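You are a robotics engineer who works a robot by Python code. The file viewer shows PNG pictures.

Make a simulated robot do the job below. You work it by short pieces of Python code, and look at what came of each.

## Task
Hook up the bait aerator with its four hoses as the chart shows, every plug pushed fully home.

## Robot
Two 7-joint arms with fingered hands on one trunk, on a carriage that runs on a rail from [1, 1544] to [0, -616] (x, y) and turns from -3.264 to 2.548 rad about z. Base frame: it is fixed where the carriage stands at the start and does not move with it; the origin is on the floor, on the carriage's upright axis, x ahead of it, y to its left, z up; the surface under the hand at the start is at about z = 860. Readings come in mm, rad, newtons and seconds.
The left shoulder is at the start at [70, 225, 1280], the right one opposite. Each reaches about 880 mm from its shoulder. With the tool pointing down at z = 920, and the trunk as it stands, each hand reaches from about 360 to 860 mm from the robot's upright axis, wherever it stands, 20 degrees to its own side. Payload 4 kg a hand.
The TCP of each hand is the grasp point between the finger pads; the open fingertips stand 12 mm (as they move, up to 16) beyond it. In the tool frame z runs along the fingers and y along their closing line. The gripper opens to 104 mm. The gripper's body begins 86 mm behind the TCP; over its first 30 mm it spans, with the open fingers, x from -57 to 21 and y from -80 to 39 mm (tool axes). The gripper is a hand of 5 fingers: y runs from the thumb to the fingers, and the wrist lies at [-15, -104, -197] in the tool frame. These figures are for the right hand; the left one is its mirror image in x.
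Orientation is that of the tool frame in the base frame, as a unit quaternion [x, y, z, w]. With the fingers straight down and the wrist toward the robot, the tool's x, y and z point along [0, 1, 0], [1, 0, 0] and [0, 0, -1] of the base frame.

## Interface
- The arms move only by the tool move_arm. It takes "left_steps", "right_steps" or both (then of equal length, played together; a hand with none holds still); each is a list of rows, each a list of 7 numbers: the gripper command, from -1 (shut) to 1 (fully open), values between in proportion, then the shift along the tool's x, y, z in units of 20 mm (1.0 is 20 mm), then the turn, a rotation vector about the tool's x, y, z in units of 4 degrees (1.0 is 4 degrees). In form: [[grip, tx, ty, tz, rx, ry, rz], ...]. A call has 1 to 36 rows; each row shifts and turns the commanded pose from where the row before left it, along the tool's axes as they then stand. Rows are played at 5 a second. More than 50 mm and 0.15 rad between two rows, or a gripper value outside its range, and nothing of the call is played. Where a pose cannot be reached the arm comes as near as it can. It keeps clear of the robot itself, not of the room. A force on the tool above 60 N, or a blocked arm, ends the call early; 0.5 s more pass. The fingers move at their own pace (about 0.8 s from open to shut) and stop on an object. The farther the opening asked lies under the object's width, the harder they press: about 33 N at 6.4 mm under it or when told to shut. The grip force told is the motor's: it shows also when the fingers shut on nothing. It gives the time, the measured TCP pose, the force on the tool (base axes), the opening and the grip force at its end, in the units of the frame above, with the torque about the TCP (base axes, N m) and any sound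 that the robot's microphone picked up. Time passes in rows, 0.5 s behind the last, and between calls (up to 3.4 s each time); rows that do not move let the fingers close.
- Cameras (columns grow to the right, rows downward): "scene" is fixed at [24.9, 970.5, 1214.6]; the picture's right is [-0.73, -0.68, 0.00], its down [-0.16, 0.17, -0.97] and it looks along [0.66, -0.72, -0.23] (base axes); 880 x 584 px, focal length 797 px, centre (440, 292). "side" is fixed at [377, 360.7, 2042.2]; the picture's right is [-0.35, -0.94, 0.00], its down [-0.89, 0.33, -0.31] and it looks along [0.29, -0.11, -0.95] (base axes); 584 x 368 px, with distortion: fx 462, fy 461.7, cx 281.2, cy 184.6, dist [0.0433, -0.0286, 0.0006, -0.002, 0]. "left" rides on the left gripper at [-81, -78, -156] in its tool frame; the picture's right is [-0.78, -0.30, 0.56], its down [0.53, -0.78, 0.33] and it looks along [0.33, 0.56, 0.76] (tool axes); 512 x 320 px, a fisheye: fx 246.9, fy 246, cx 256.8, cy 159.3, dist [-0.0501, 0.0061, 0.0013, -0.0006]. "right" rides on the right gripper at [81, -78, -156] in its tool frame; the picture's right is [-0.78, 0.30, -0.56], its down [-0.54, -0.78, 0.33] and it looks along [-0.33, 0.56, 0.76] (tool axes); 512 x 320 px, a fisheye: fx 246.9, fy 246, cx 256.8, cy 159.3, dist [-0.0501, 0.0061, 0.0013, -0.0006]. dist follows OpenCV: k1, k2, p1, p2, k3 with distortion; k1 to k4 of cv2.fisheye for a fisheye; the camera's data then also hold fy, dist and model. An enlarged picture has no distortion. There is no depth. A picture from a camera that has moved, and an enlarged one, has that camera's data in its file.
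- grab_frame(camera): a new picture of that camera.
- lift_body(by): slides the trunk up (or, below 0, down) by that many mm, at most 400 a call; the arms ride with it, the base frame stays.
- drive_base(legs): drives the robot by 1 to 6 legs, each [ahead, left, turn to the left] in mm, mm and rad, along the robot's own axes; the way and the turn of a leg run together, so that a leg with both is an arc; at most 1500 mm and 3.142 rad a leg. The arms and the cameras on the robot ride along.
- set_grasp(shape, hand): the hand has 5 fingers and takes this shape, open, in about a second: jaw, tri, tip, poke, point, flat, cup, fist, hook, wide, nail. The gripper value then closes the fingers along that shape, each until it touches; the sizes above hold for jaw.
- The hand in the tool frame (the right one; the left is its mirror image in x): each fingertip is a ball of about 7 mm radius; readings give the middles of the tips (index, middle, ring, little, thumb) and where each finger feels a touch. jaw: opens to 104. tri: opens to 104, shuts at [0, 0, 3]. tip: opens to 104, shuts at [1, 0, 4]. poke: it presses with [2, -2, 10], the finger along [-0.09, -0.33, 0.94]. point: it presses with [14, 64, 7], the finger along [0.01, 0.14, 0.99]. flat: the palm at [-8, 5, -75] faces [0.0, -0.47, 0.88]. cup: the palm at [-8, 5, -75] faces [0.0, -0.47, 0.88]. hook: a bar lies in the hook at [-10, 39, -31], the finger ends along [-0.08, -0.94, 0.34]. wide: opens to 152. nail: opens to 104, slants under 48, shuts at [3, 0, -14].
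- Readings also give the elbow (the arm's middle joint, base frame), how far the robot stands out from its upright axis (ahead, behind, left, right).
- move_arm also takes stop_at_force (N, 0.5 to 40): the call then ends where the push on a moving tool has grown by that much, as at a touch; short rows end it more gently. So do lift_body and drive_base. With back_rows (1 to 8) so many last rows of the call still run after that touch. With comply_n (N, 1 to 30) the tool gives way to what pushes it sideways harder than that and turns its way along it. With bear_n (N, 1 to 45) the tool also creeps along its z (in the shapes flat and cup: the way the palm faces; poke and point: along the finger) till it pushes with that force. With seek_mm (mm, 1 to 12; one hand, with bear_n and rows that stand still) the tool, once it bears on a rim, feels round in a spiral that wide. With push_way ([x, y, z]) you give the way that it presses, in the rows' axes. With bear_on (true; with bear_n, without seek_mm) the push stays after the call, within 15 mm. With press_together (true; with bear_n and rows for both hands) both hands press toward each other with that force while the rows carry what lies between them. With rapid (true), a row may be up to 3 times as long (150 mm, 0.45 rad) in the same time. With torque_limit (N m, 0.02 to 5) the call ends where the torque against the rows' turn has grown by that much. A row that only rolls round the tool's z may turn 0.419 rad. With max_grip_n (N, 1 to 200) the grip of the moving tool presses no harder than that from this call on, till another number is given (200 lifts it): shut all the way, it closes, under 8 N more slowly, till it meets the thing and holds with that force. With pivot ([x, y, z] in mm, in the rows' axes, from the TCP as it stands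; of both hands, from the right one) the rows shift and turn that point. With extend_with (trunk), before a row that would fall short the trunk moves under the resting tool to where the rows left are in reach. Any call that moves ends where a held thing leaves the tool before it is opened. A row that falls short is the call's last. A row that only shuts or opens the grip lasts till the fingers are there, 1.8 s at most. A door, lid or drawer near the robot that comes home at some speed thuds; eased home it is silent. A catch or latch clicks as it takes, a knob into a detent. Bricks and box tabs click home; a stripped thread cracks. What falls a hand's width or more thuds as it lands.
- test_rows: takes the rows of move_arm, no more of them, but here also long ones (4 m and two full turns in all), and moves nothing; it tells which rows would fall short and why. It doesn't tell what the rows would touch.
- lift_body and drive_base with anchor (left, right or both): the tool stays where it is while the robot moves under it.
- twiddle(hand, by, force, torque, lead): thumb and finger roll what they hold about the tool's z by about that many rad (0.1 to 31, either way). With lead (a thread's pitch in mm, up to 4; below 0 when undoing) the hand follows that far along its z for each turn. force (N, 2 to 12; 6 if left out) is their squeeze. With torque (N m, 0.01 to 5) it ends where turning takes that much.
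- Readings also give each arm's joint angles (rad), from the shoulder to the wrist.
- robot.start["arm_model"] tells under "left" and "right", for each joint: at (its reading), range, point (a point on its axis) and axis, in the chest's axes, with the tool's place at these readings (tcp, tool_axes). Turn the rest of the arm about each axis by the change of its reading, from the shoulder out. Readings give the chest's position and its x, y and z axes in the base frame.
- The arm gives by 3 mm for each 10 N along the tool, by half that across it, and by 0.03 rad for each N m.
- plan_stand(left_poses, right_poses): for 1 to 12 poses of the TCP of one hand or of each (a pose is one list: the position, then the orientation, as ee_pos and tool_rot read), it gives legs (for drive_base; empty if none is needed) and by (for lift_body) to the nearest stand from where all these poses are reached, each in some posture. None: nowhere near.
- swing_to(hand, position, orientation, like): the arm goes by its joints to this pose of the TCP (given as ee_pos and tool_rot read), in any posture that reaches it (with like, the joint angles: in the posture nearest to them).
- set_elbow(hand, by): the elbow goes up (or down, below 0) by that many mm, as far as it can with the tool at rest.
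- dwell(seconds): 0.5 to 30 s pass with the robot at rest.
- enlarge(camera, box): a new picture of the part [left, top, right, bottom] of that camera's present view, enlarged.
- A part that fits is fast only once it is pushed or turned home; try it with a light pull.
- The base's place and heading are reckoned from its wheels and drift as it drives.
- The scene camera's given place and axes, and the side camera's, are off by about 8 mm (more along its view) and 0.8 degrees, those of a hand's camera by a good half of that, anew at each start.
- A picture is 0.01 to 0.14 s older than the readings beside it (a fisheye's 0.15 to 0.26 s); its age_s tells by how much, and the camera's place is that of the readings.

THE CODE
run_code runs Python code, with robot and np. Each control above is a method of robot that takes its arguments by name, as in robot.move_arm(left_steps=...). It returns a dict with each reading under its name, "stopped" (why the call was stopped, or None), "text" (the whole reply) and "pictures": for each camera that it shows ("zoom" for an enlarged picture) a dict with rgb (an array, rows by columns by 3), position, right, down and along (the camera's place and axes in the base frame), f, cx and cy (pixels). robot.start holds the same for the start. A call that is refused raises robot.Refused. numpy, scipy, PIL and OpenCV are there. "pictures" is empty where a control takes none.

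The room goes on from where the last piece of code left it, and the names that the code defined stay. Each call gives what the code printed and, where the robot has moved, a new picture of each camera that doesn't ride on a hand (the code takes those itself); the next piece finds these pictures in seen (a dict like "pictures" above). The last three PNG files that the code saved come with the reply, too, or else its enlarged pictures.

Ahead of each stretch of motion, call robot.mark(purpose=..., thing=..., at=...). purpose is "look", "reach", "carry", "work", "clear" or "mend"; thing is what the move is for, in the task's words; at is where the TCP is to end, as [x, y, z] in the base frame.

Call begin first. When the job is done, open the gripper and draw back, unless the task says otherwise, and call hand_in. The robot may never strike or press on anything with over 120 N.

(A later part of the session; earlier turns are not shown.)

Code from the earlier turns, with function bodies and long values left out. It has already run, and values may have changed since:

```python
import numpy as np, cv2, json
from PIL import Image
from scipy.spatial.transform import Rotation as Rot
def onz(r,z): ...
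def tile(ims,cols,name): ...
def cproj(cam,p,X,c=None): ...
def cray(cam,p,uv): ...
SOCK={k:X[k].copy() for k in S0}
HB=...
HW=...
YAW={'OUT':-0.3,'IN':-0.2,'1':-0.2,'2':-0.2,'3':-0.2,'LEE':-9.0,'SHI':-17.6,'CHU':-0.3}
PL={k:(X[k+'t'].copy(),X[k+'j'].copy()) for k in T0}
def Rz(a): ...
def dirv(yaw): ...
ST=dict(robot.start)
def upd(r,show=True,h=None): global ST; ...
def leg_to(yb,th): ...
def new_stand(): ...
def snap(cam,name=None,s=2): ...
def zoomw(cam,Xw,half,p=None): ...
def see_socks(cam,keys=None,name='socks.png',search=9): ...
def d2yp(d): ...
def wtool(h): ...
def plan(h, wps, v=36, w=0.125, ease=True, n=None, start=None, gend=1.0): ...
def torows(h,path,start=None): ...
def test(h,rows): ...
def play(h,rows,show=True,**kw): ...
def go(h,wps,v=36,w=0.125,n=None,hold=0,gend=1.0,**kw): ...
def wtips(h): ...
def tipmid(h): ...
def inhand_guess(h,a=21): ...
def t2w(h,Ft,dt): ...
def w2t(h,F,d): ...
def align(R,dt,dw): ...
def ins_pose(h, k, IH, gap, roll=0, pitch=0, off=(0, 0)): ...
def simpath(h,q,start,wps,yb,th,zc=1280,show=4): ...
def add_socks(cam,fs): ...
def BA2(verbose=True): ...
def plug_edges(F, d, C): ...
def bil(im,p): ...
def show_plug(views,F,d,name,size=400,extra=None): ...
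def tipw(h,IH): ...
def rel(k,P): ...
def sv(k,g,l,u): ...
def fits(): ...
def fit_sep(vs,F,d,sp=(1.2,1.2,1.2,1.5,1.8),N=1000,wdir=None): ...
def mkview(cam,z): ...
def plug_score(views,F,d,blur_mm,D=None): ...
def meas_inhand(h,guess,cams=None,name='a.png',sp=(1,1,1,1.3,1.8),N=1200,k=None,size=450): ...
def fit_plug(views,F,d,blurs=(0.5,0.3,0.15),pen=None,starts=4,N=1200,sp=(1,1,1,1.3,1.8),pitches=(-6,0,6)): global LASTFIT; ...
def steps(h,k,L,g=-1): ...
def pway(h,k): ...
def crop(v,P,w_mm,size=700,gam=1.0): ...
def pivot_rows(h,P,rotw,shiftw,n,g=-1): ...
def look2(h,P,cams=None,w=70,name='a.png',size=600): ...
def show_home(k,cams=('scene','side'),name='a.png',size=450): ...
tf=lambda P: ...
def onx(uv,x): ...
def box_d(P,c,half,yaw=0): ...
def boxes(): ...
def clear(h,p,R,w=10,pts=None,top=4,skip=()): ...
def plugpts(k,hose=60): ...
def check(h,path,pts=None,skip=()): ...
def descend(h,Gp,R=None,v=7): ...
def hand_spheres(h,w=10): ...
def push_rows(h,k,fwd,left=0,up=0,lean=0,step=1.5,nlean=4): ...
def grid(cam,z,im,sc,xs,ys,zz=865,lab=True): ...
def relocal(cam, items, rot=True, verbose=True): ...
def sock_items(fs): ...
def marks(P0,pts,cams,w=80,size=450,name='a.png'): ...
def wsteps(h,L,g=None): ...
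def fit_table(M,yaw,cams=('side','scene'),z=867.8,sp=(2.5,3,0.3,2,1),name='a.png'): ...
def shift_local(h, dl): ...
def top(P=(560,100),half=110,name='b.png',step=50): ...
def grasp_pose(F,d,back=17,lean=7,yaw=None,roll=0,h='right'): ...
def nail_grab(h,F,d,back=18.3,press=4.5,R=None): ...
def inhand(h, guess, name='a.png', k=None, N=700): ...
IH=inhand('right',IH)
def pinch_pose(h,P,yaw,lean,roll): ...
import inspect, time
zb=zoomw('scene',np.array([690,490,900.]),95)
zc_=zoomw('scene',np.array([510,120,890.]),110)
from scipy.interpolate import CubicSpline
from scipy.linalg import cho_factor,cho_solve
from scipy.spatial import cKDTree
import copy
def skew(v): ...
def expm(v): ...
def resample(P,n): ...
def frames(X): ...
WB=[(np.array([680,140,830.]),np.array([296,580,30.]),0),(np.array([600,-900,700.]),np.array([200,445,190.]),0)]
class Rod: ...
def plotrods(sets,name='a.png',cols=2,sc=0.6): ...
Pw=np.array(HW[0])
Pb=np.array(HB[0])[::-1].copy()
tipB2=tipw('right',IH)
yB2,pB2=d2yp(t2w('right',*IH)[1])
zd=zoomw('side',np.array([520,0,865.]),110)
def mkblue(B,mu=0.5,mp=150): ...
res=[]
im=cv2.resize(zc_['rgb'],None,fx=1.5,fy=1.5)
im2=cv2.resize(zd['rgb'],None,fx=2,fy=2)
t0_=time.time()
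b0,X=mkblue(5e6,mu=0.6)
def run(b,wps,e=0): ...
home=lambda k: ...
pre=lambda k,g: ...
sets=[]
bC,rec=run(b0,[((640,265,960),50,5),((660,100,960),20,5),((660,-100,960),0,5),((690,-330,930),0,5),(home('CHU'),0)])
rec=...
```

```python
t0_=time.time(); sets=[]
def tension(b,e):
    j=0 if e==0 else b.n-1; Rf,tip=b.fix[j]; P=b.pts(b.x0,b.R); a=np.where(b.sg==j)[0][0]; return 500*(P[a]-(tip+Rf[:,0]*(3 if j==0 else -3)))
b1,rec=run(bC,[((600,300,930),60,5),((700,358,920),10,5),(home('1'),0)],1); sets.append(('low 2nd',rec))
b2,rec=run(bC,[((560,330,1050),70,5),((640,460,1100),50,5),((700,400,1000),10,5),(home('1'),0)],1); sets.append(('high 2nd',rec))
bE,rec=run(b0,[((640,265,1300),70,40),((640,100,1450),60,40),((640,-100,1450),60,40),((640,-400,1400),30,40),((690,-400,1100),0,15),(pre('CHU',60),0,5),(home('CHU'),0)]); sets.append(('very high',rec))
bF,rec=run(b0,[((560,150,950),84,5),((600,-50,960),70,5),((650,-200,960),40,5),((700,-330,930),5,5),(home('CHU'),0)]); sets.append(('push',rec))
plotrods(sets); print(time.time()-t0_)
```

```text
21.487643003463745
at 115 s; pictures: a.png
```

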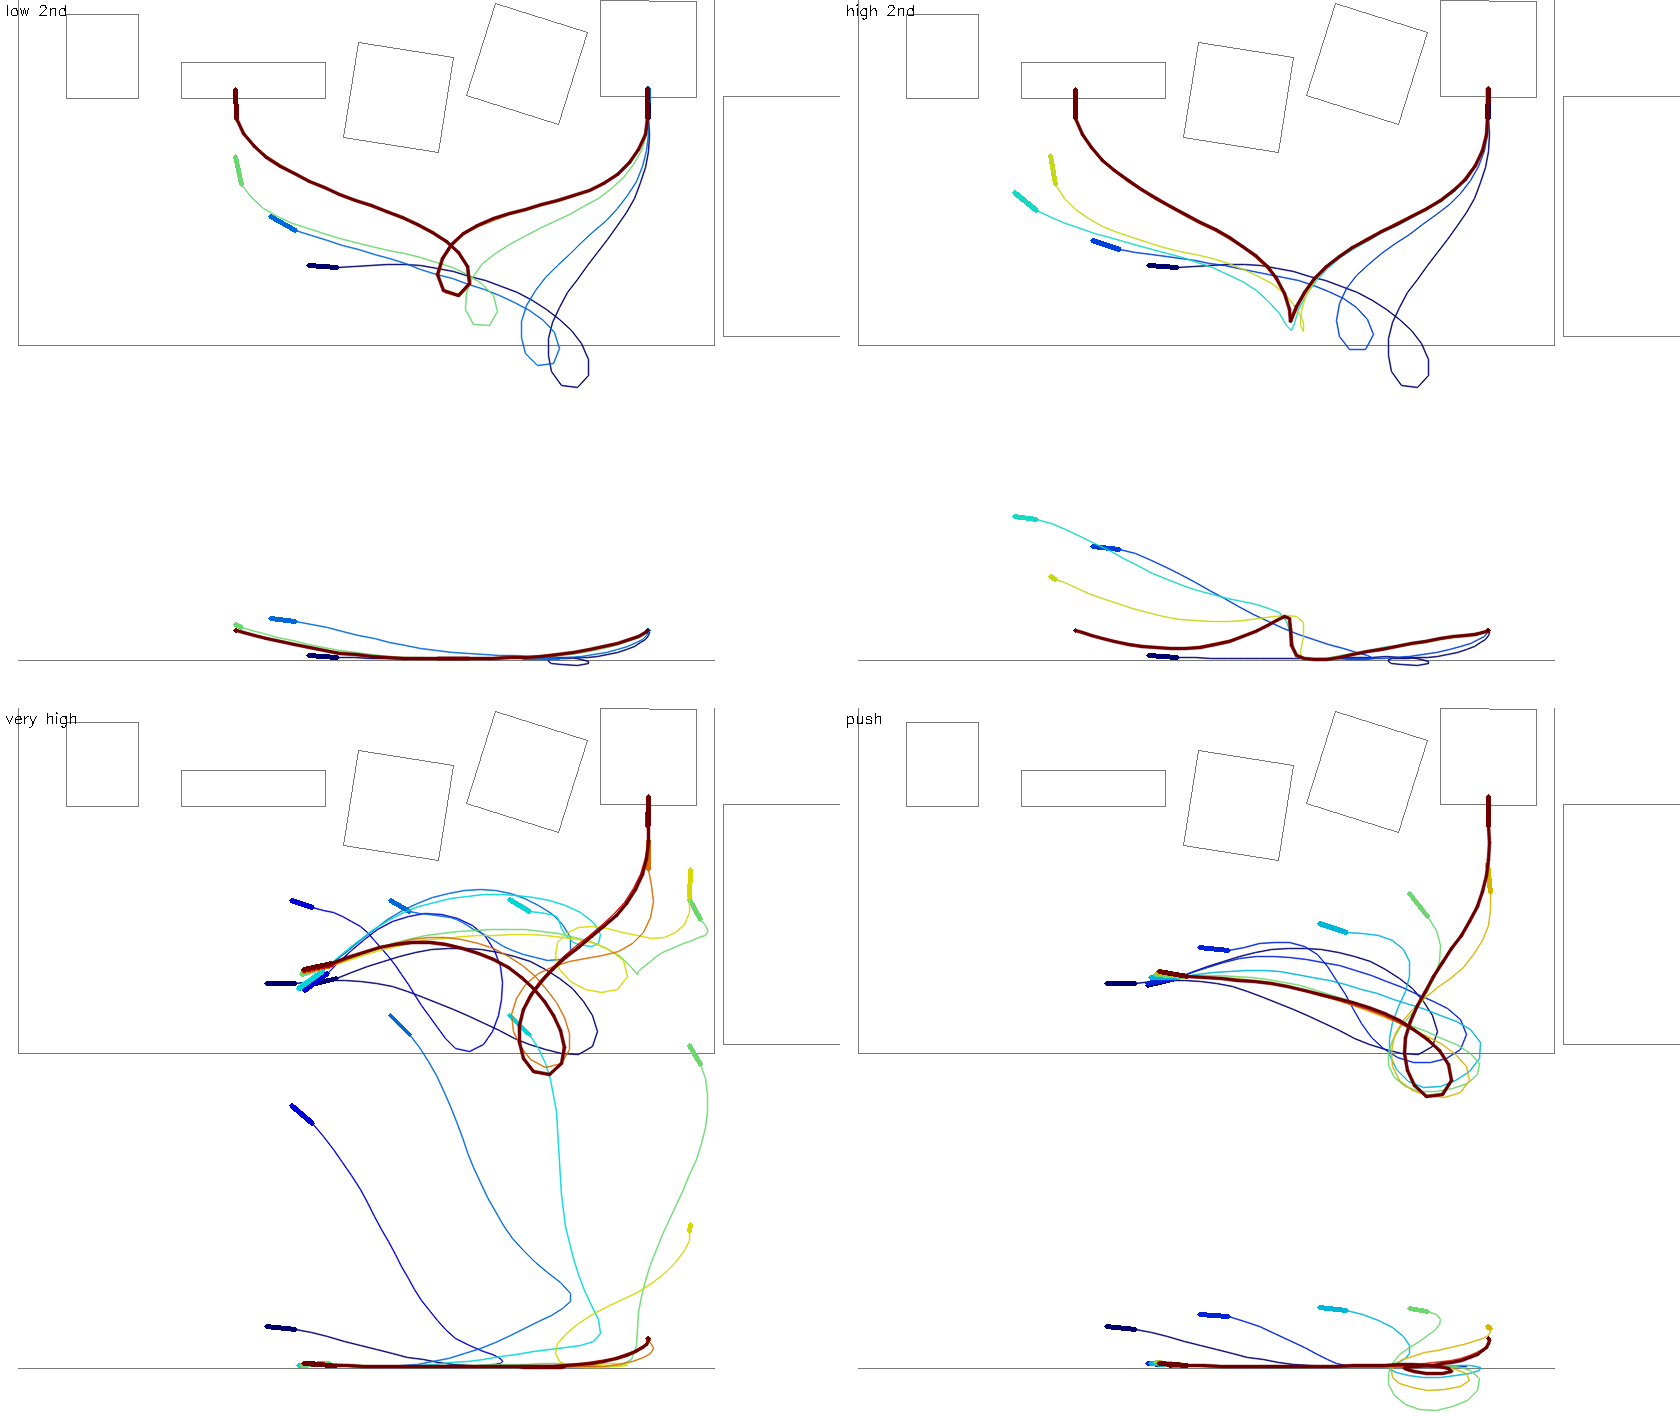

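```python
np.set_printoptions(precision=2,suppress=True,linewidth=170)
t0_=time.time(); sets=[]
HYnow=np.array([[556,210,866],[505,150,864],[450,90,863],[410,40,863],[385,-20,863],[385,-70,863],[410,-92,863],[435,-60,880],[448,0,885],[452,60,875],[462,130,868],[495,185,864],[540,226,866.]])
for nm,wps in [('45 first',[((620,295,965),45,5),((620,150,965),45,5),((620,0,965),45,5),((620,-150,965),45,5),((620,-305,965),45,5),(pre('CHU',80)+[0,0,15],0,5),(home('CHU'),0)]),
               ('70 first',[((575,300,965),70,5),((575,150,965),70,5),((575,0,965),70,5),((575,-150,965),70,5),((575,-300,965),70,5),(pre('CHU',80)+[0,0,15],0,5),(home('CHU'),0)])]:
    bb,rec=run(b0,wps); sets.append((nm,[HYnow]+rec))
plotrods(sets); print(time.time()-t0_)
qn=ST['right_joint angles']; st=wtool('right')
mid_=pinch_pose('right',(565,272,965),66,8,0)
qh=simpath('right',qn,st,[mid_],660,26.1,1278,show=2)
for yb in(0,60,120):
  for roll in (8,16):
    print('yb',yb,'roll',roll); s2=(mid_[0]+[0,yb-660,0],mid_[1]); pre_=ins_pose('right','CHU',IH,80,roll,4,(0,12)); fin=ins_pose('right','CHU',IH,-14,roll,6)
    simpath('right',qh,s2,[pre_,fin],yb,26.1,1278,show=7); print(clear('right',*fin))
```

```text
10.685778379440308
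0 [ 1.06  2.02 -1.86  2.06  0.41 -0.39  1.59] err 0.0 step 0.06 elb [ -46. -540.   59.]
2 [ 1.01  1.96 -1.68  2.03  0.61 -0.58  1.64] err 0.0 step 0.1 elb [ -25. -547.   57.]
3 [ 1.    1.95 -1.65  2.02  0.64 -0.61  1.65] err 0.0 step 0.04 elb [ -21. -548.   56.]
yb 0 roll 8
0 [ 1.01  1.93 -1.64  2.04  0.63 -0.69  1.71] err 0.0 step 0.07 elb [ -16. -550.   52.]
7 [ 1.03  1.45 -1.45  1.72  0.94 -1.41  2.29] err 0.0 step 0.1 elb [ 124. -560.  -29.]
13 [ 1.11  0.96 -1.32  0.82  0.97 -1.43  2.12] err 0.0 step 0.11 elb [ 262. -492.  -89.]
[(-3.5, 'CHUhandle', 26), (1.7, 'CHU', 6), (2.5, 'CHUlid', 23), (37.6, 'table', 1)]
yb 0 roll 16
0 [ 1.01  1.93 -1.64  2.03  0.65 -0.68  1.7 ] err 0.0 step 0.06 elb [ -16. -550.   53.]
7 [ 1.03  1.49 -1.43  1.7   1.04 -1.31  2.22] err 0.0 step 0.1 elb [ 113. -562.  -23.]
13 [ 1.11  1.   -1.3   0.82  1.11 -1.37  2.04] err 0.0 step 0.11 elb [ 252. -500.  -85.]
[(-2.5, 'CHUhandle', 26), (2.3, 'CHU', 6), (2.8, 'CHUlid', 23), (33.3, 'table', 1)]
yb 60 roll 8
0 [ 1.01  1.93 -1.64  2.03  0.64 -0.67  1.7 ] err 0.0 step 0.06 elb [ -17. -550.   53.]
7 [ 1.02  1.53 -1.47  1.66  0.96 -1.29  2.19] err 0.0 step 0.1 elb [  99. -564.  -15.]
13 [ 1.1   1.   -1.32  0.72  1.01 -1.35  1.99] err 0.0 step 0.12 elb [ 250. -501.  -86.]
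[(-3.5, 'CHUhandle', 26), (1.7, 'CHU', 6), (2.5, 'CHUlid', 23), (37.6, 'table', 1)]
yb 60 roll 16
0 [ 1.    1.94 -1.64  2.02  0.65 -0.66  1.69] err 0.0 step 0.05 elb [ -17. -550.   54.]
7 [ 1.01  1.56 -1.45  1.63  1.08 -1.2   2.11] err 0.0 step 0.1 elb [  90. -565.  -10.]
13 [ 1.1   1.03 -1.3   0.69  1.15 -1.3   1.89] err 0.0 step 0.13 elb [ 244. -506.  -82.]
[(-2.5, 'CHUhandle', 26), (2.3, 'CHU', 6), (2.8, 'CHUlid', 23), (33.3, 'table', 1)]
yb 120 roll 8
0 [ 1.    1.94 -1.64  2.02  0.65 -0.65  1.69] err 0.0 step 0.05 elb [ -19. -549.   55.]
7 [ 1.    1.6  -1.48  1.57  1.   -1.18  2.08] err 0.0 step 0.11 elb [  81. -565.   -5.]
13 [ 1.1   1.   -1.32  0.53  1.05 -1.25  1.82] err 0.0 step 0.16 elb [ 251. -500.  -86.]
[(-3.5, 'CHUhandle', 26), (1.7, 'CHU', 6), (2.5, 'CHUlid', 23), (37.6, 'table', 1)]
yb 120 roll 16
0 [ 1.    1.94 -1.64  2.01  0.66 -0.65  1.68] err 0.0 step 0.04 elb [ -19. -549.   55.]
7 [ 0.98  1.62 -1.46  1.53  1.14 -1.1   1.98] err 0.0 step 0.11 elb [  75. -565.   -1.]
13 [ 1.11  0.99 -1.29  0.42  1.19 -1.22  1.67] err 0.0 step 0.19 elb [ 254. -499.  -84.]
[(-2.5, 'CHUhandle', 26), (2.3, 'CHU', 6), (2.8, 'CHUlid', 23), (33.3, 'table', 1)]
at 115 s; pictures: a.png
```

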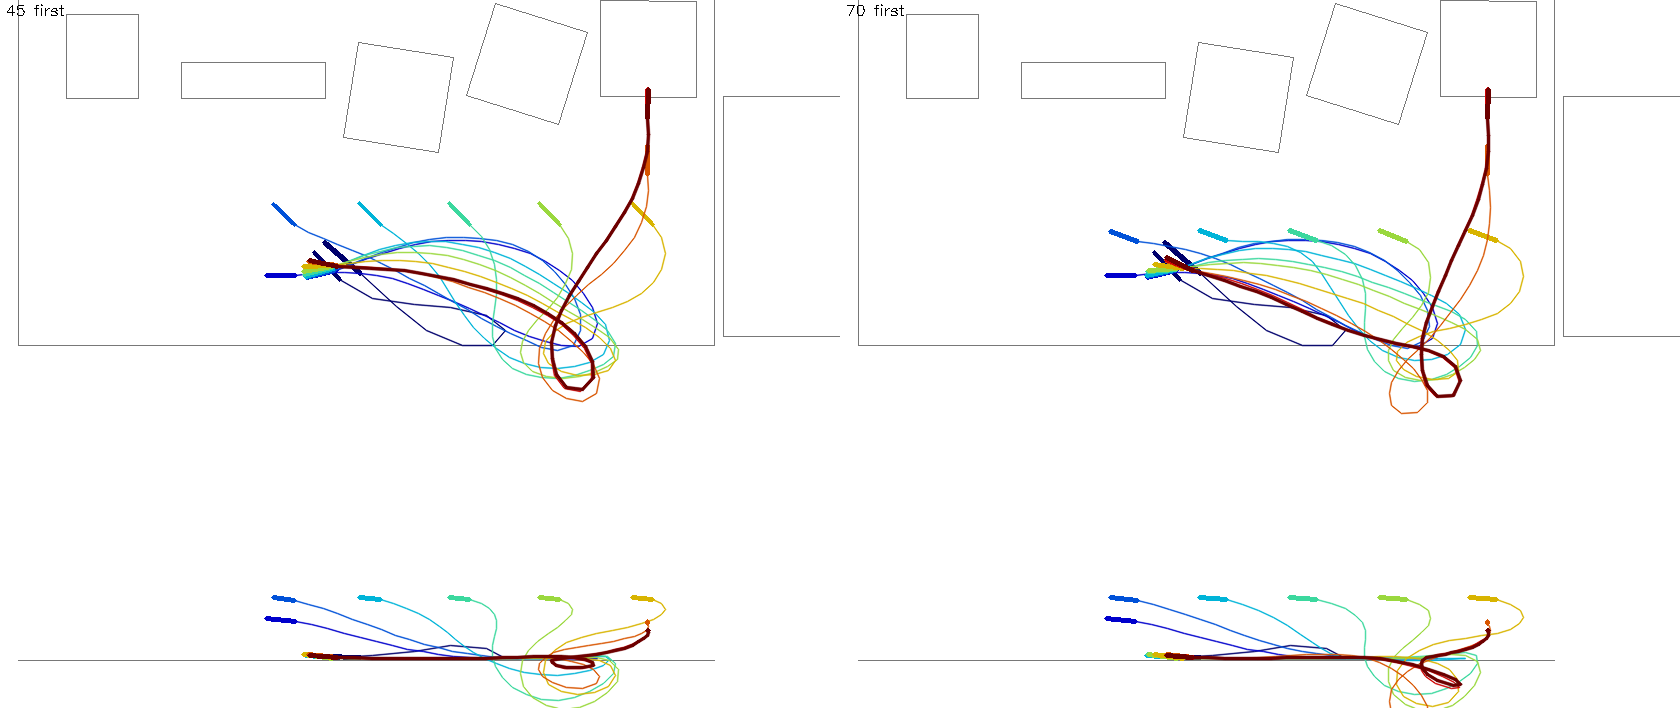

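```python
pre_=ins_pose('right','CHU',IH,80,8,6,(0,12))
robot.mark(purpose='carry',thing='blue hose plug to CHUBS',at=[float(v) for v in ins_pose('right','CHU',IH,9,8,4)[0]])
mid_=pinch_pose('right',(590,272,968),57,9,0)
r=go('right',[mid_],v=30,w=0.10,max_grip_n=26)
print(r['stopped'])
if r and not r['stopped']:
    r=upd(robot.drive_base(legs=[leg_to(340,26)]),h='right'); new_stand()
top((520,-20),125,'b.png'); snap('right','c')
```

```text
t 116.9 stopped None base [-3.0, 660.0, 0.456] chest z 1277.6
  right [590.8, 272.6, 952.6] [0.876, 0.477, 0.067, -0.04] F [-0.7, 0.3, 0.2] T [0.0, 0.0, -0.01] w 7.4 gf 11.5 q [1.075, 1.88, -1.635, 1.967, 0.707, -0.757, 1.705]
  extra {'right_touch': [[3.3, 6.9, -13.2], None, None, None, [2.9, -8.0, -15.3]], "right joints allow a turn about the tool's z of": [2.094, -2.269]}
  world [587.76 271.88 952.71] tips [[5.0, 10.0, -13.1], [1.7, -14.5, -14.4]]
None
t 119.8 stopped None base [-1.1, 353.1, 0.461] chest z 1275.8
  right [594.7, -34.7, 953.9] [0.874, 0.48, 0.067, -0.039] F [0.4, -1.0, -0.6] T [0.03, -0.05, -0.01] w 8.0 gf 12.1 q [1.075, 1.878, -1.634, 1.967, 0.707, -0.757, 1.703]
  extra {'right_touch': [[3.5, 6.4, -13.5], None, None, None, [4.7, -9.6, -15.1]]}
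at 121 s; pictures: scene, side, b.png, c.png
```

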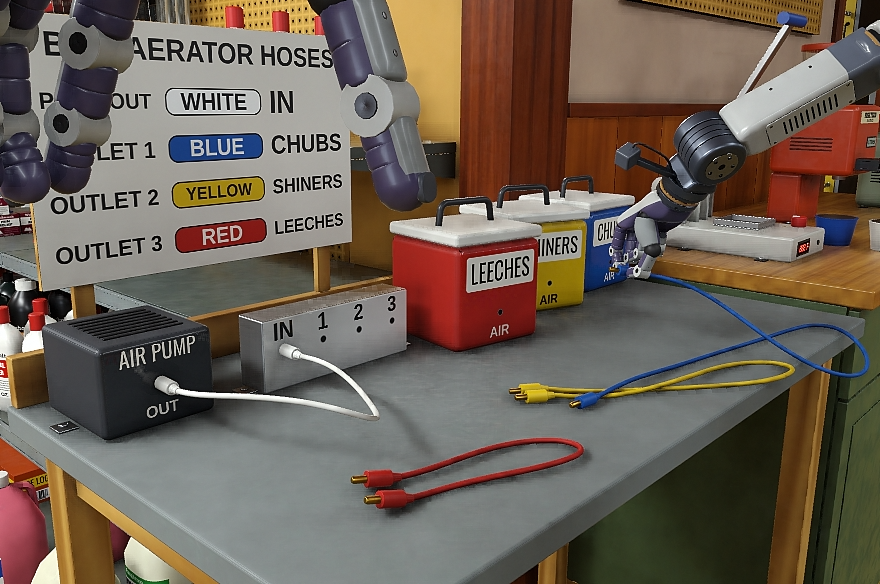

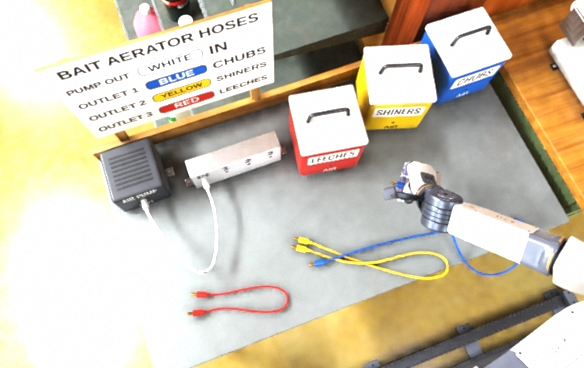

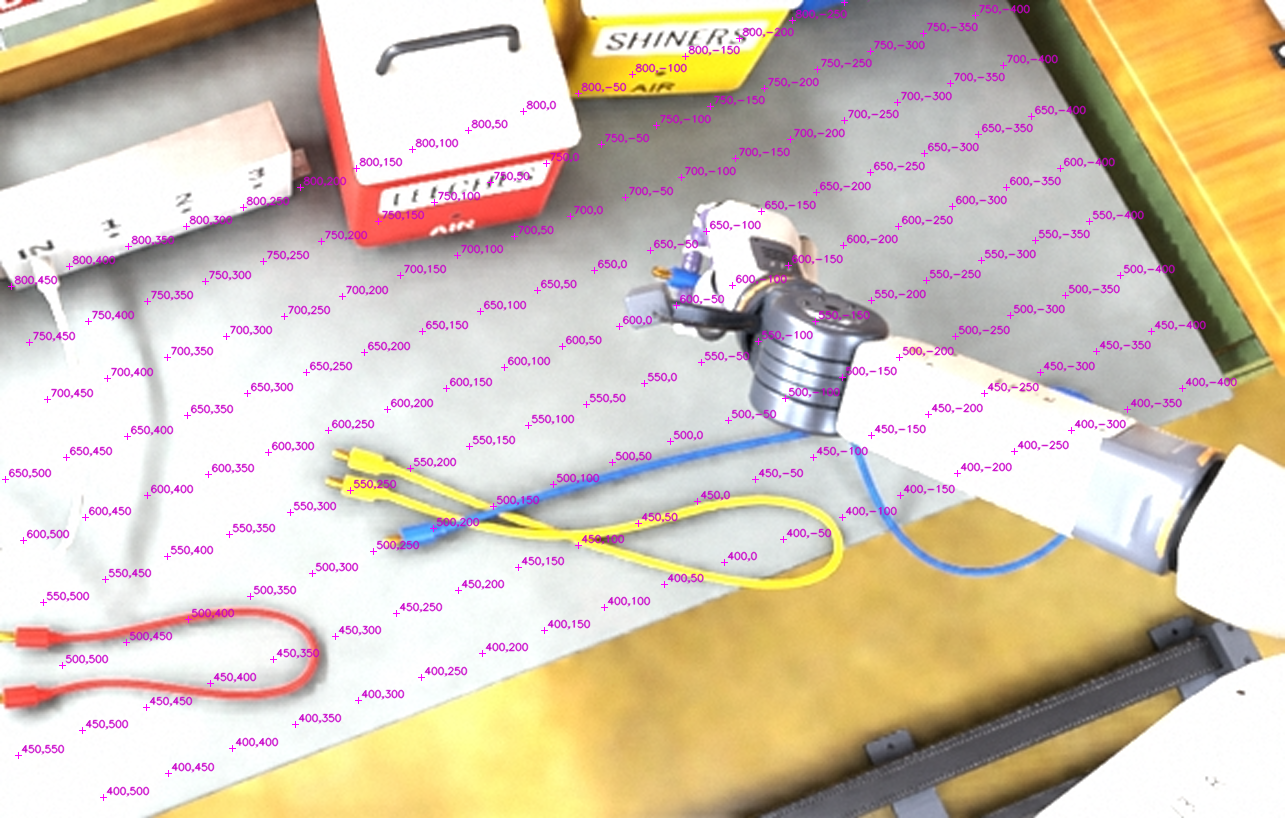

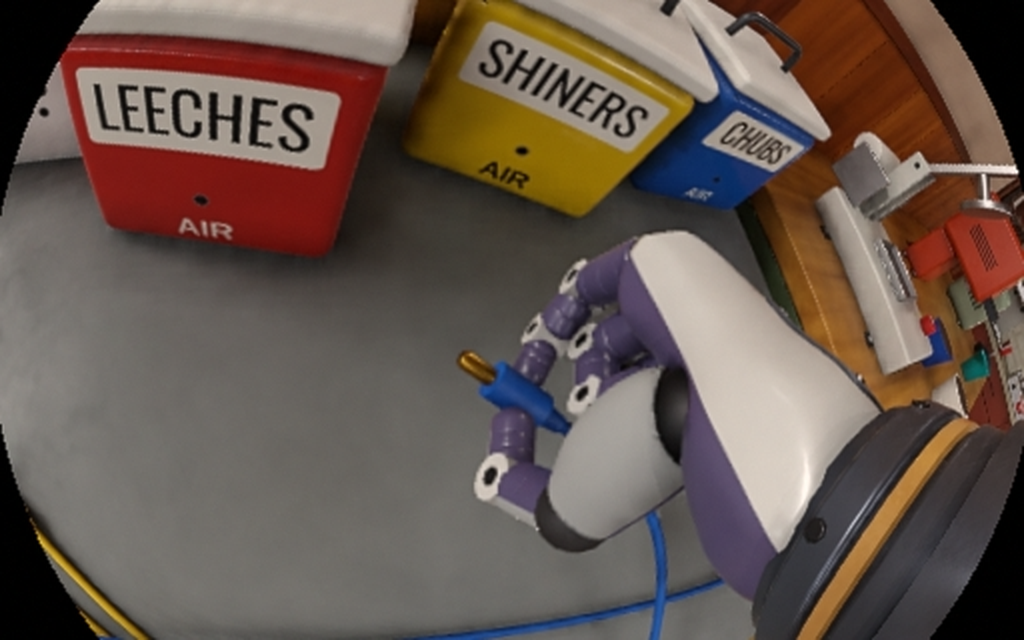

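```python
IH=inhand('right',(IH[0],Rz(np.radians(12))@IH[1]),'a.png',N=1000); print(ST['right_fingertips'])
tipB=tipw('right',IH); yB,pB=d2yp(t2w('right',*IH)[1]); print(tipB,yB,pB)
def moment(b,e):
    j=0 if e==0 else b.n-2; R=b.R; return b.k*Rot.from_matrix(R[j+1]@b.rest[j].T@R[j].T).as_rotvec()/1e3
bn,rec=run(b0,[((605,298,971),60,7),(tipB,yB,pB)]); print('moment now',moment(bn,0))
sets=[('now',rec)]
for nm,wps in [('keep',[(tipB+[0,-150,0],yB,pB),(tipB+[0,-310,0],yB,pB)]),('turn',[((660,-30,965),5,8),((660,-180,965),5,8),((660,-335,965),5,8),(pre('CHU',80)+[0,0,12],0,5),(home('CHU'),0)])]:
    b=bn; recs=[]
    for w in wps: b,rec=run(b,[w]); print(nm,w[0],moment(b,0)); recs.append(rec[-1])
    sets.append((nm,recs))
plotrods(sets,'b.png')
```

```text
tool F [ 20.37  -1.68 -17.31] a -6.9 side -1.6 axis - tips [ 0.69 -0.75] score 0.61 world yaw/pitch [59.09 15.77]
[[4.0, 9.8, -13.9], [-8.3, -2.0, -59.3], [-25.8, -3.9, -66.7], [-36.7, -5.3, -71.4], [4.2, -13.6, -15.3]]
[608.86  -9.31 978.07] 59.09427513432124 15.766916049256492
moment now [ 18.26  -5.5  -31.15]
keep [ 608.86 -159.31  978.07] [ 29.58  -2.3  -62.5 ]
keep [ 608.86 -319.31  978.07] [ 27.17  -9.65 -38.52]
turn (660, -30, 965) [  0.41 -16.79   2.41]
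turn (660, -180, 965) [  5.2  -13.9  -29.73]
turn (660, -335, 965) [  7.25 -15.   -29.57]
turn [ 718.   -330.06  922.27] [  5.16 -12.41 -22.31]
turn [ 812.   -330.55  910.27] [  2.23 -18.76 -19.3 ]
at 124 s; pictures: a.png, b.png
```

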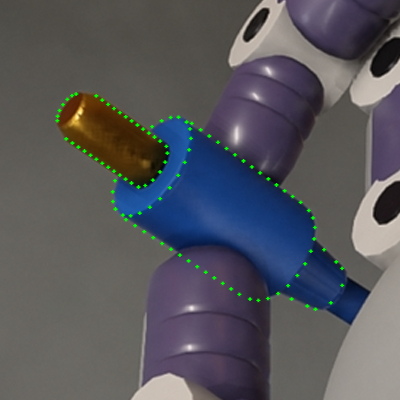

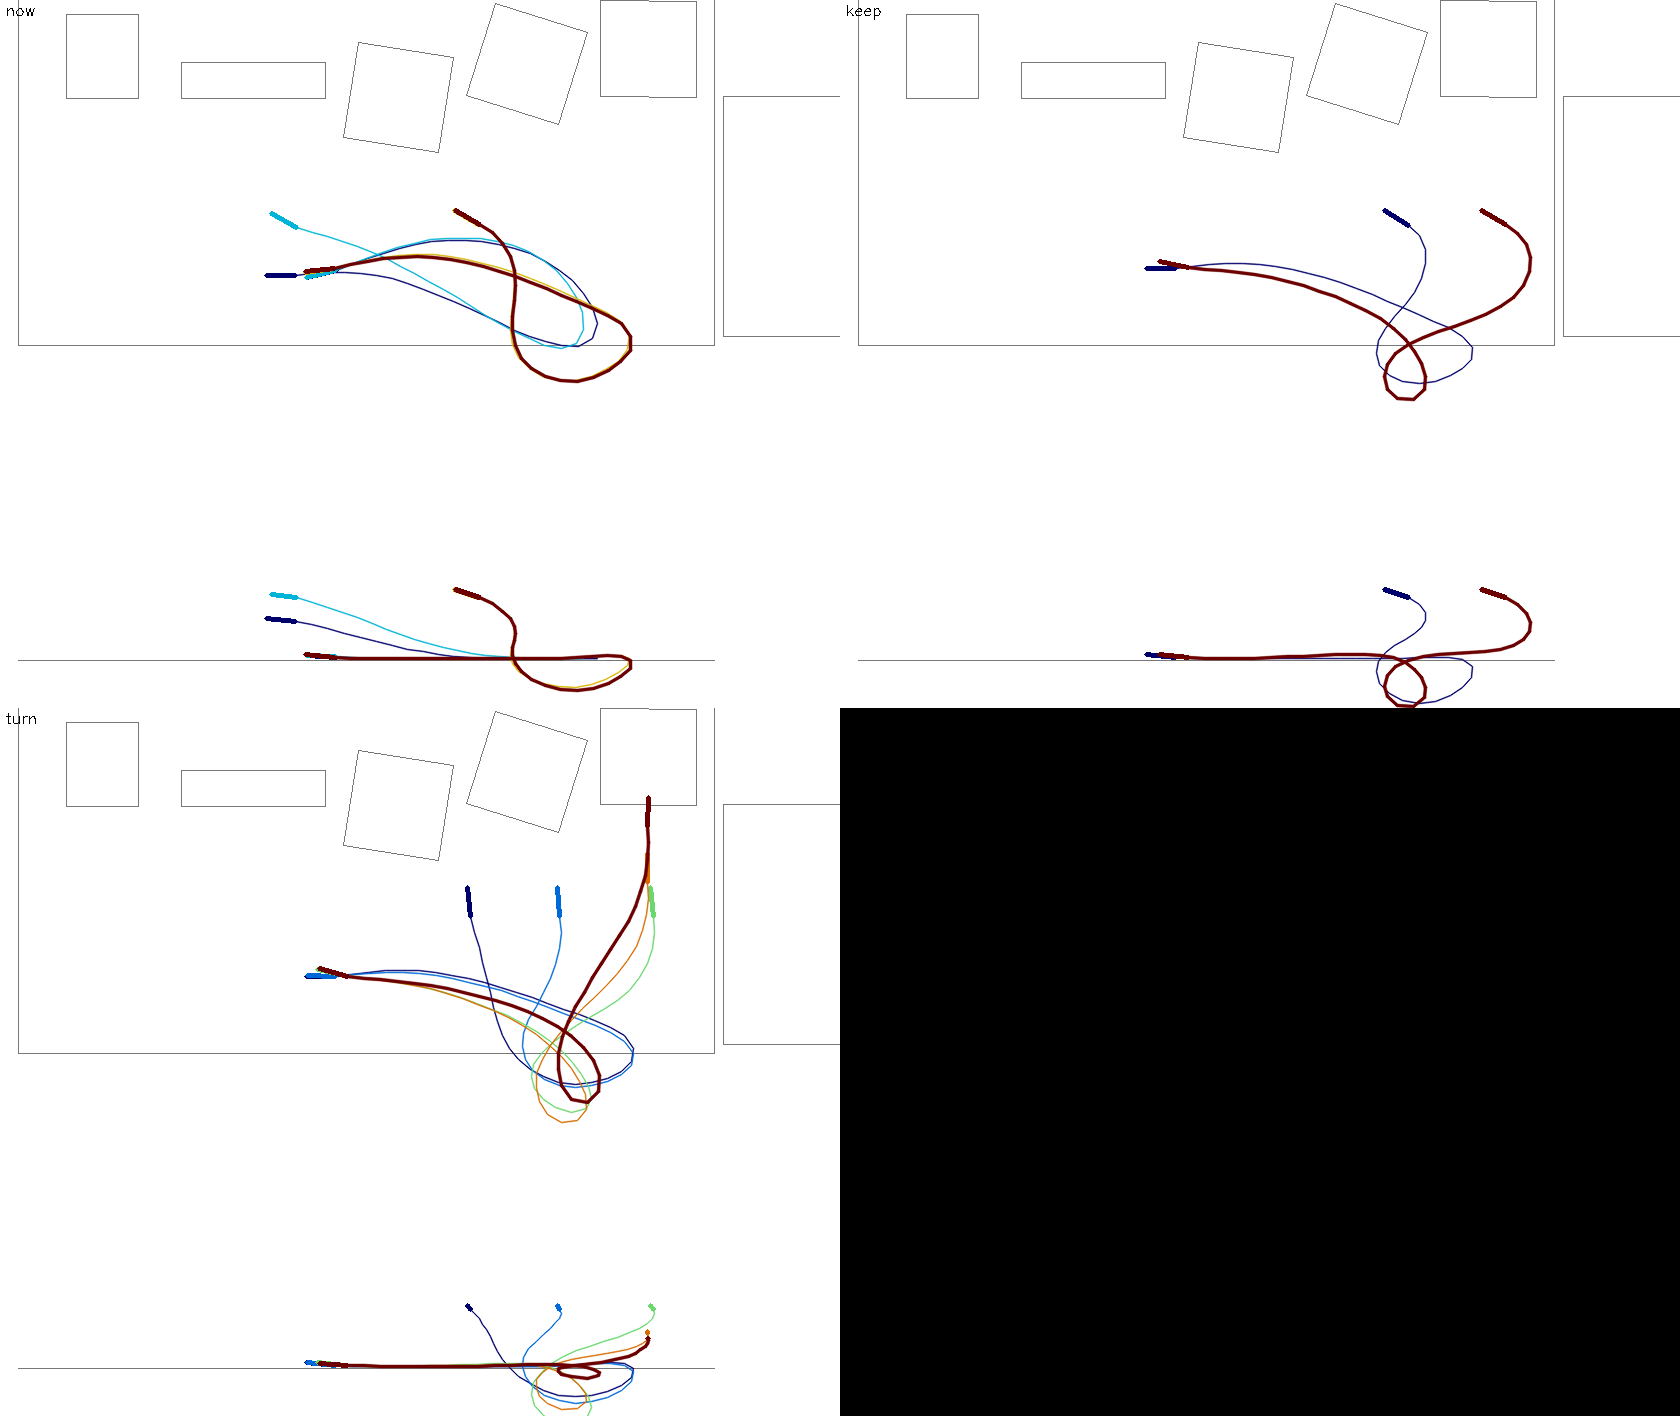

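```python
mid_=pinch_pose('right',(650,-40,938),0,11,6)
path=plan('right',[mid_],v=30,w=0.11); check('right',path)
print(min(clear('right',mid_[0]+[0,dy,0],mid_[1])[0] for dy in range(0,-320,-20)))
qh=simpath('right',ST['right_joint angles'],wtool('right'),[mid_],353,26.4,1276,show=4)
yb=55; s2=(mid_[0]+[0,yb-353,0],mid_[1]); fin=pinch_pose('right',SOCK['CHU']-[16,0,0],0,11,6); simpath('right',qh,s2,[fin],yb,26.1,1276,show=4); print(clear('right',*fin))
r=go('right',[mid_],v=30,w=0.11)
if r and not r['stopped']:
    r=upd(robot.drive_base(legs=[leg_to(45,26)]),h='right'); new_stand()
snap('right','c')
```

```text
min clearance (44.3, 'LEElid', 26) row 10 of 11
(44.3, 'LEElid', 26)
0 [ 1.07  1.86 -1.62  1.96  0.71 -0.8   1.76] err 0.0 step 0.05 elb [  -0. -556.   37.]
4 [ 1.06  1.7  -1.56  1.85  0.79 -1.12  2.12] err 0.0 step 0.08 elb [  51. -565.   11.]
8 [ 1.03  1.53 -1.46  1.66  0.93 -1.35  2.38] err 0.0 step 0.05 elb [ 101. -564.  -16.]
9 [ 1.02  1.51 -1.45  1.64  0.95 -1.37  2.41] err 0.0 step 0.02 elb [ 106. -563.  -19.]
0 [ 1.01  1.46 -1.42  1.57  0.95 -1.37  2.37] err 0.0 step 0.08 elb [ 122. -560.  -28.]
4 [ 1.06  1.09 -1.33  0.93  0.92 -1.3   2.08] err 0.0 step 0.09 elb [ 225. -517.  -81.]
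[(5.1, 'CHU', 1), (10.1, 'CHUlid', 21), (15.5, 'CHUhandle', 26), (40.2, 'SHIlid', 25)]
t 131.1 stopped None base [-1.1, 353.1, 0.461] chest z 1277.8
  right [651.5, -35.9, 924.1] [0.994, 0.007, 0.095, -0.051] F [0.1, 0.6, 1.0] T [0.04, 0.0, -0.02] w 8.3 gf 11.7 q [1.119, 1.508, -1.553, 1.646, 0.951, -1.367, 2.414]
  extra {'right_touch': [[2.8, 4.9, -14.2], None, None, None, [2.0, -9.1, -15.0]], "right joints allow a turn about the tool's z of": [1.222, -6.283]}
  world [650.7  -37.76 924.21] tips [[2.3, 10.1, -13.8], [1.5, -14.1, -14.5]]
t 133.9 stopped None base [-0.5, 43.4, 0.453] chest z 1276.6
  right [645.3, -354.3, 924.5] [0.994, 0.002, 0.096, -0.051] F [-0.3, -0.3, 0.2] T [-0.01, -0.01, -0.02] w 8.3 gf 11.6 q [1.119, 1.508, -1.553, 1.646, 0.951, -1.367, 2.414]
  extra {'right_touch': [[3.5, 5.7, -14.2], None, None, None, [2.3, -9.0, -14.8]]}
at 134 s; pictures: scene, side, c.png
```

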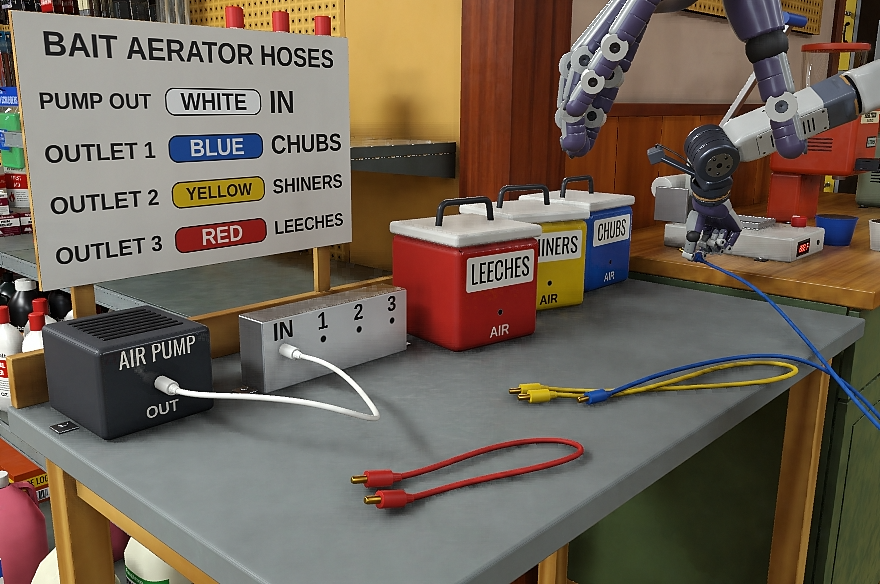

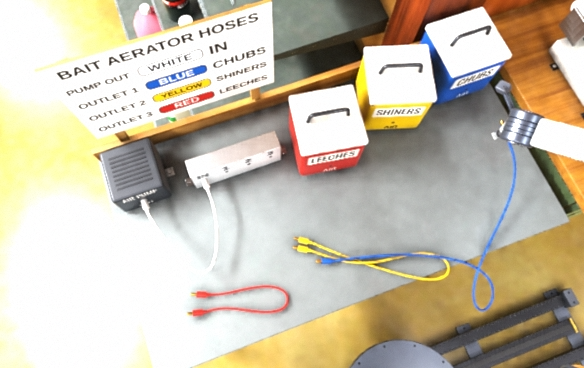

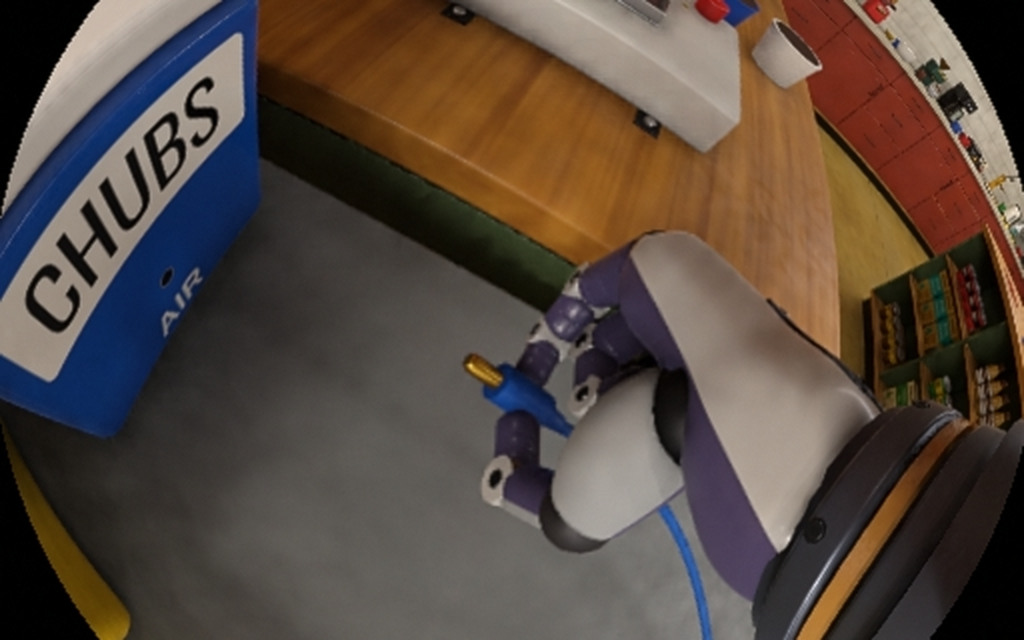

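```python
fs=see_socks('right',['CHU'],search=14); fs2=see_socks('scene',['CHU','SHI','LEE'],name='s2.png')
IH=inhand('right',IH,'a.png',k='CHU',N=1000); print(ST['right_fingertips'])
```

```text
right CHU True d [ 33.34 -66.03] score 1.32 ratio 1.18
scene CHU True d [ 0.32 -0.38] score 1.15 ratio 1.18
scene SHI True d [ 0.05 -0.19] score 1.58 ratio 1.27
scene LEE True d [ 0.03 -0.11] score 1.41 ratio 1.24
tool F [ 19.8   -0.23 -17.52] a -10.4 side 2.2 axis - tips [ 1.08 -0.08] score 0.57 world yaw/pitch [-3.91 21.13]
TIP rel (gap,left,up) [124.25 -28.92  40.3 ]
[[2.3, 10.1, -13.8], [-8.3, -2.0, -59.3], [-25.8, -3.9, -66.7], [-36.7, -5.3, -71.4], [1.5, -14.1, -14.5]]
at 137 s; pictures: socks.png, s2.png, a.png
```

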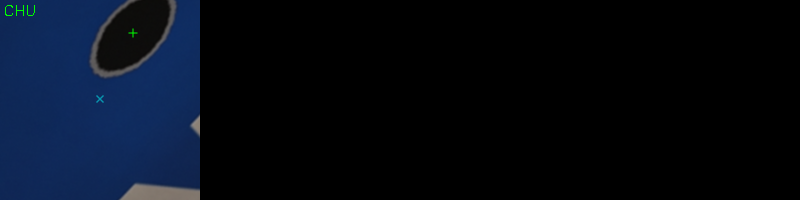

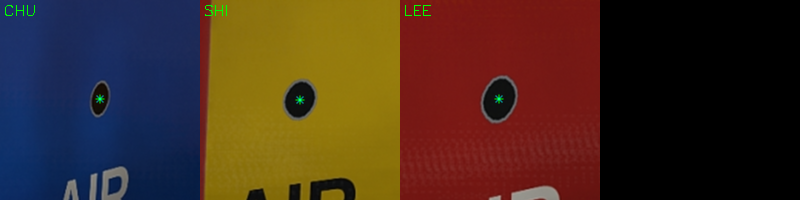

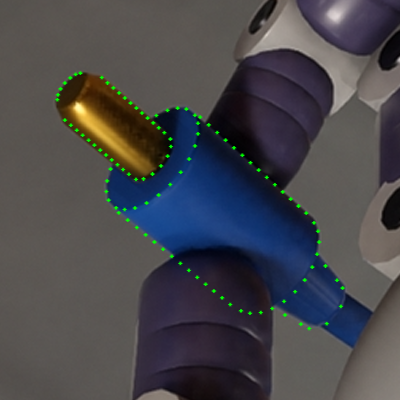

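```python
f=fs['CHU']; print('ray at z',onz(cray('right',f['z'],f['uv']),SOCK['CHU'][2]),SOCK['CHU'])
relocal('right',sock_items(fs),rot=False)
def tip_pose(k,IH,gap,lean,roll,left=0,up=0,h='right'):
    # hand at a given lean; the plug's heading is the socket's; the centre of the pin's round end is on the socket's axis
    Ft,dt=IH; R=pinch_pose(h,(0,0,0),YAW[k],lean,roll)[1]; R=Rz(np.radians(YAW[k]-d2yp(R@dt)[0]))@R
    return SOCK[k]+sv(k,gap+3,left,up)-R@(Ft+11*dt),R
for lean in(2,4,6,8):
    for roll in(0,6,12):
        a=tip_pose('CHU',IH,-5,lean,roll); print(lean,roll,d2yp(a[1]@IH[1]).round(1) if hasattr(d2yp(a[1]@IH[1]),'round') else d2yp(a[1]@IH[1]),clear('right',*a,top=3))
a=tip_pose('CHU',IH,65,6,6); r=go('right',[a],v=25,hold=2)
fs=see_socks('right',['CHU'],search=10); IH=inhand('right',IH,'a.png',k='CHU',N=1000); snap('right','c')
```

```text
ray at z [ 800.05 -337.3   910.27] [ 798.   -330.48  910.27]
local shift [-1.91  6.64 -0.14] turn 0.0 resid [0.17]
2 0 [-0.3 12.4] [(-6.6, 'CHUlid', 26), (6.8, 'CHU', 3), (10.9, 'CHUhandle', 26)]
2 6 [-0.3 12.1] [(0.9, 'CHUlid', 26), (5.0, 'CHUhandle', 26), (5.8, 'CHU', 3)]
2 12 [-0.3 11.7] [(3.7, 'CHUhandle', 26), (4.6, 'CHU', 3), (6.7, 'CHUlid', 26)]
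4 0 [-0.3 14.4] [(-5.1, 'CHUlid', 26), (9.0, 'CHU', 3), (14.7, 'CHUhandle', 26)]
4 6 [-0.3 14.1] [(2.3, 'CHUlid', 26), (7.9, 'CHU', 3), (9.8, 'CHUhandle', 26)]
4 12 [-0.3 13.7] [(6.5, 'CHU', 3), (8.2, 'CHUlid', 26), (9.0, 'CHUhandle', 26)]
6 0 [-0.3 16.4] [(-3.7, 'CHUlid', 26), (11.2, 'CHU', 3), (17.7, 'SHIlid', 25)]
6 6 [-0.3 16.1] [(3.7, 'CHUlid', 26), (10.0, 'CHU', 3), (14.8, 'CHUhandle', 26)]
6 12 [-0.3 15.7] [(8.4, 'CHU', 3), (9.5, 'CHUlid', 26), (14.4, 'CHUhandle', 26)]
8 0 [-0.3 18.4] [(-2.6, 'CHUlid', 26), (13.3, 'CHU', 3), (17.8, 'SHIlid', 25)]
8 6 [-0.3 18.1] [(4.8, 'CHUlid', 26), (12.0, 'CHU', 3), (19.9, 'CHUhandle', 26)]
8 12 [-0.3 17.7] [(10.3, 'CHU', 3), (10.6, 'CHUlid', 26), (19.8, 'CHUhandle', 26)]
t 139.1 stopped None base [-0.5, 43.3, 0.453] chest z 1277.0
  right [704.3, -335.8, 888.0] [0.997, 0.029, 0.05, -0.055] F [-0.3, -0.3, 0.0] T [0.03, 0.0, -0.02] w 8.3 gf 11.4 q [1.11, 1.272, -1.531, 1.302, 1.005, -1.34, 2.206]
  extra {'left_mean force': [-0.2, -0.01, 0.29], 'right_mean force': [0.23, -0.06, -0.21], 'right_touch': [[4.3, 6.3, -14.3], None, None, None, [3.0, -9.2, -15.6]], "right joints allow a turn about the tool's z of": [1.222, -1.396]}
  world [ 701.61 -331.13  887.97] tips [[2.3, 10.1, -13.8], [2.9, -13.8, -15.4]]
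right CHU True d [-3.75 -5.6 ] score 0.93 ratio 1.17
tool F [ 19.55  -0.78 -16.59] a -11.0 side 3.1 axis - tips [0.13 1.3 ] score 0.57 world yaw/pitch [-1.57 16.47]
TIP rel (gap,left,up) [65.19 -1.47  0.17]
at 143 s; pictures: scene, side, socks.png, a.png, c.png
```

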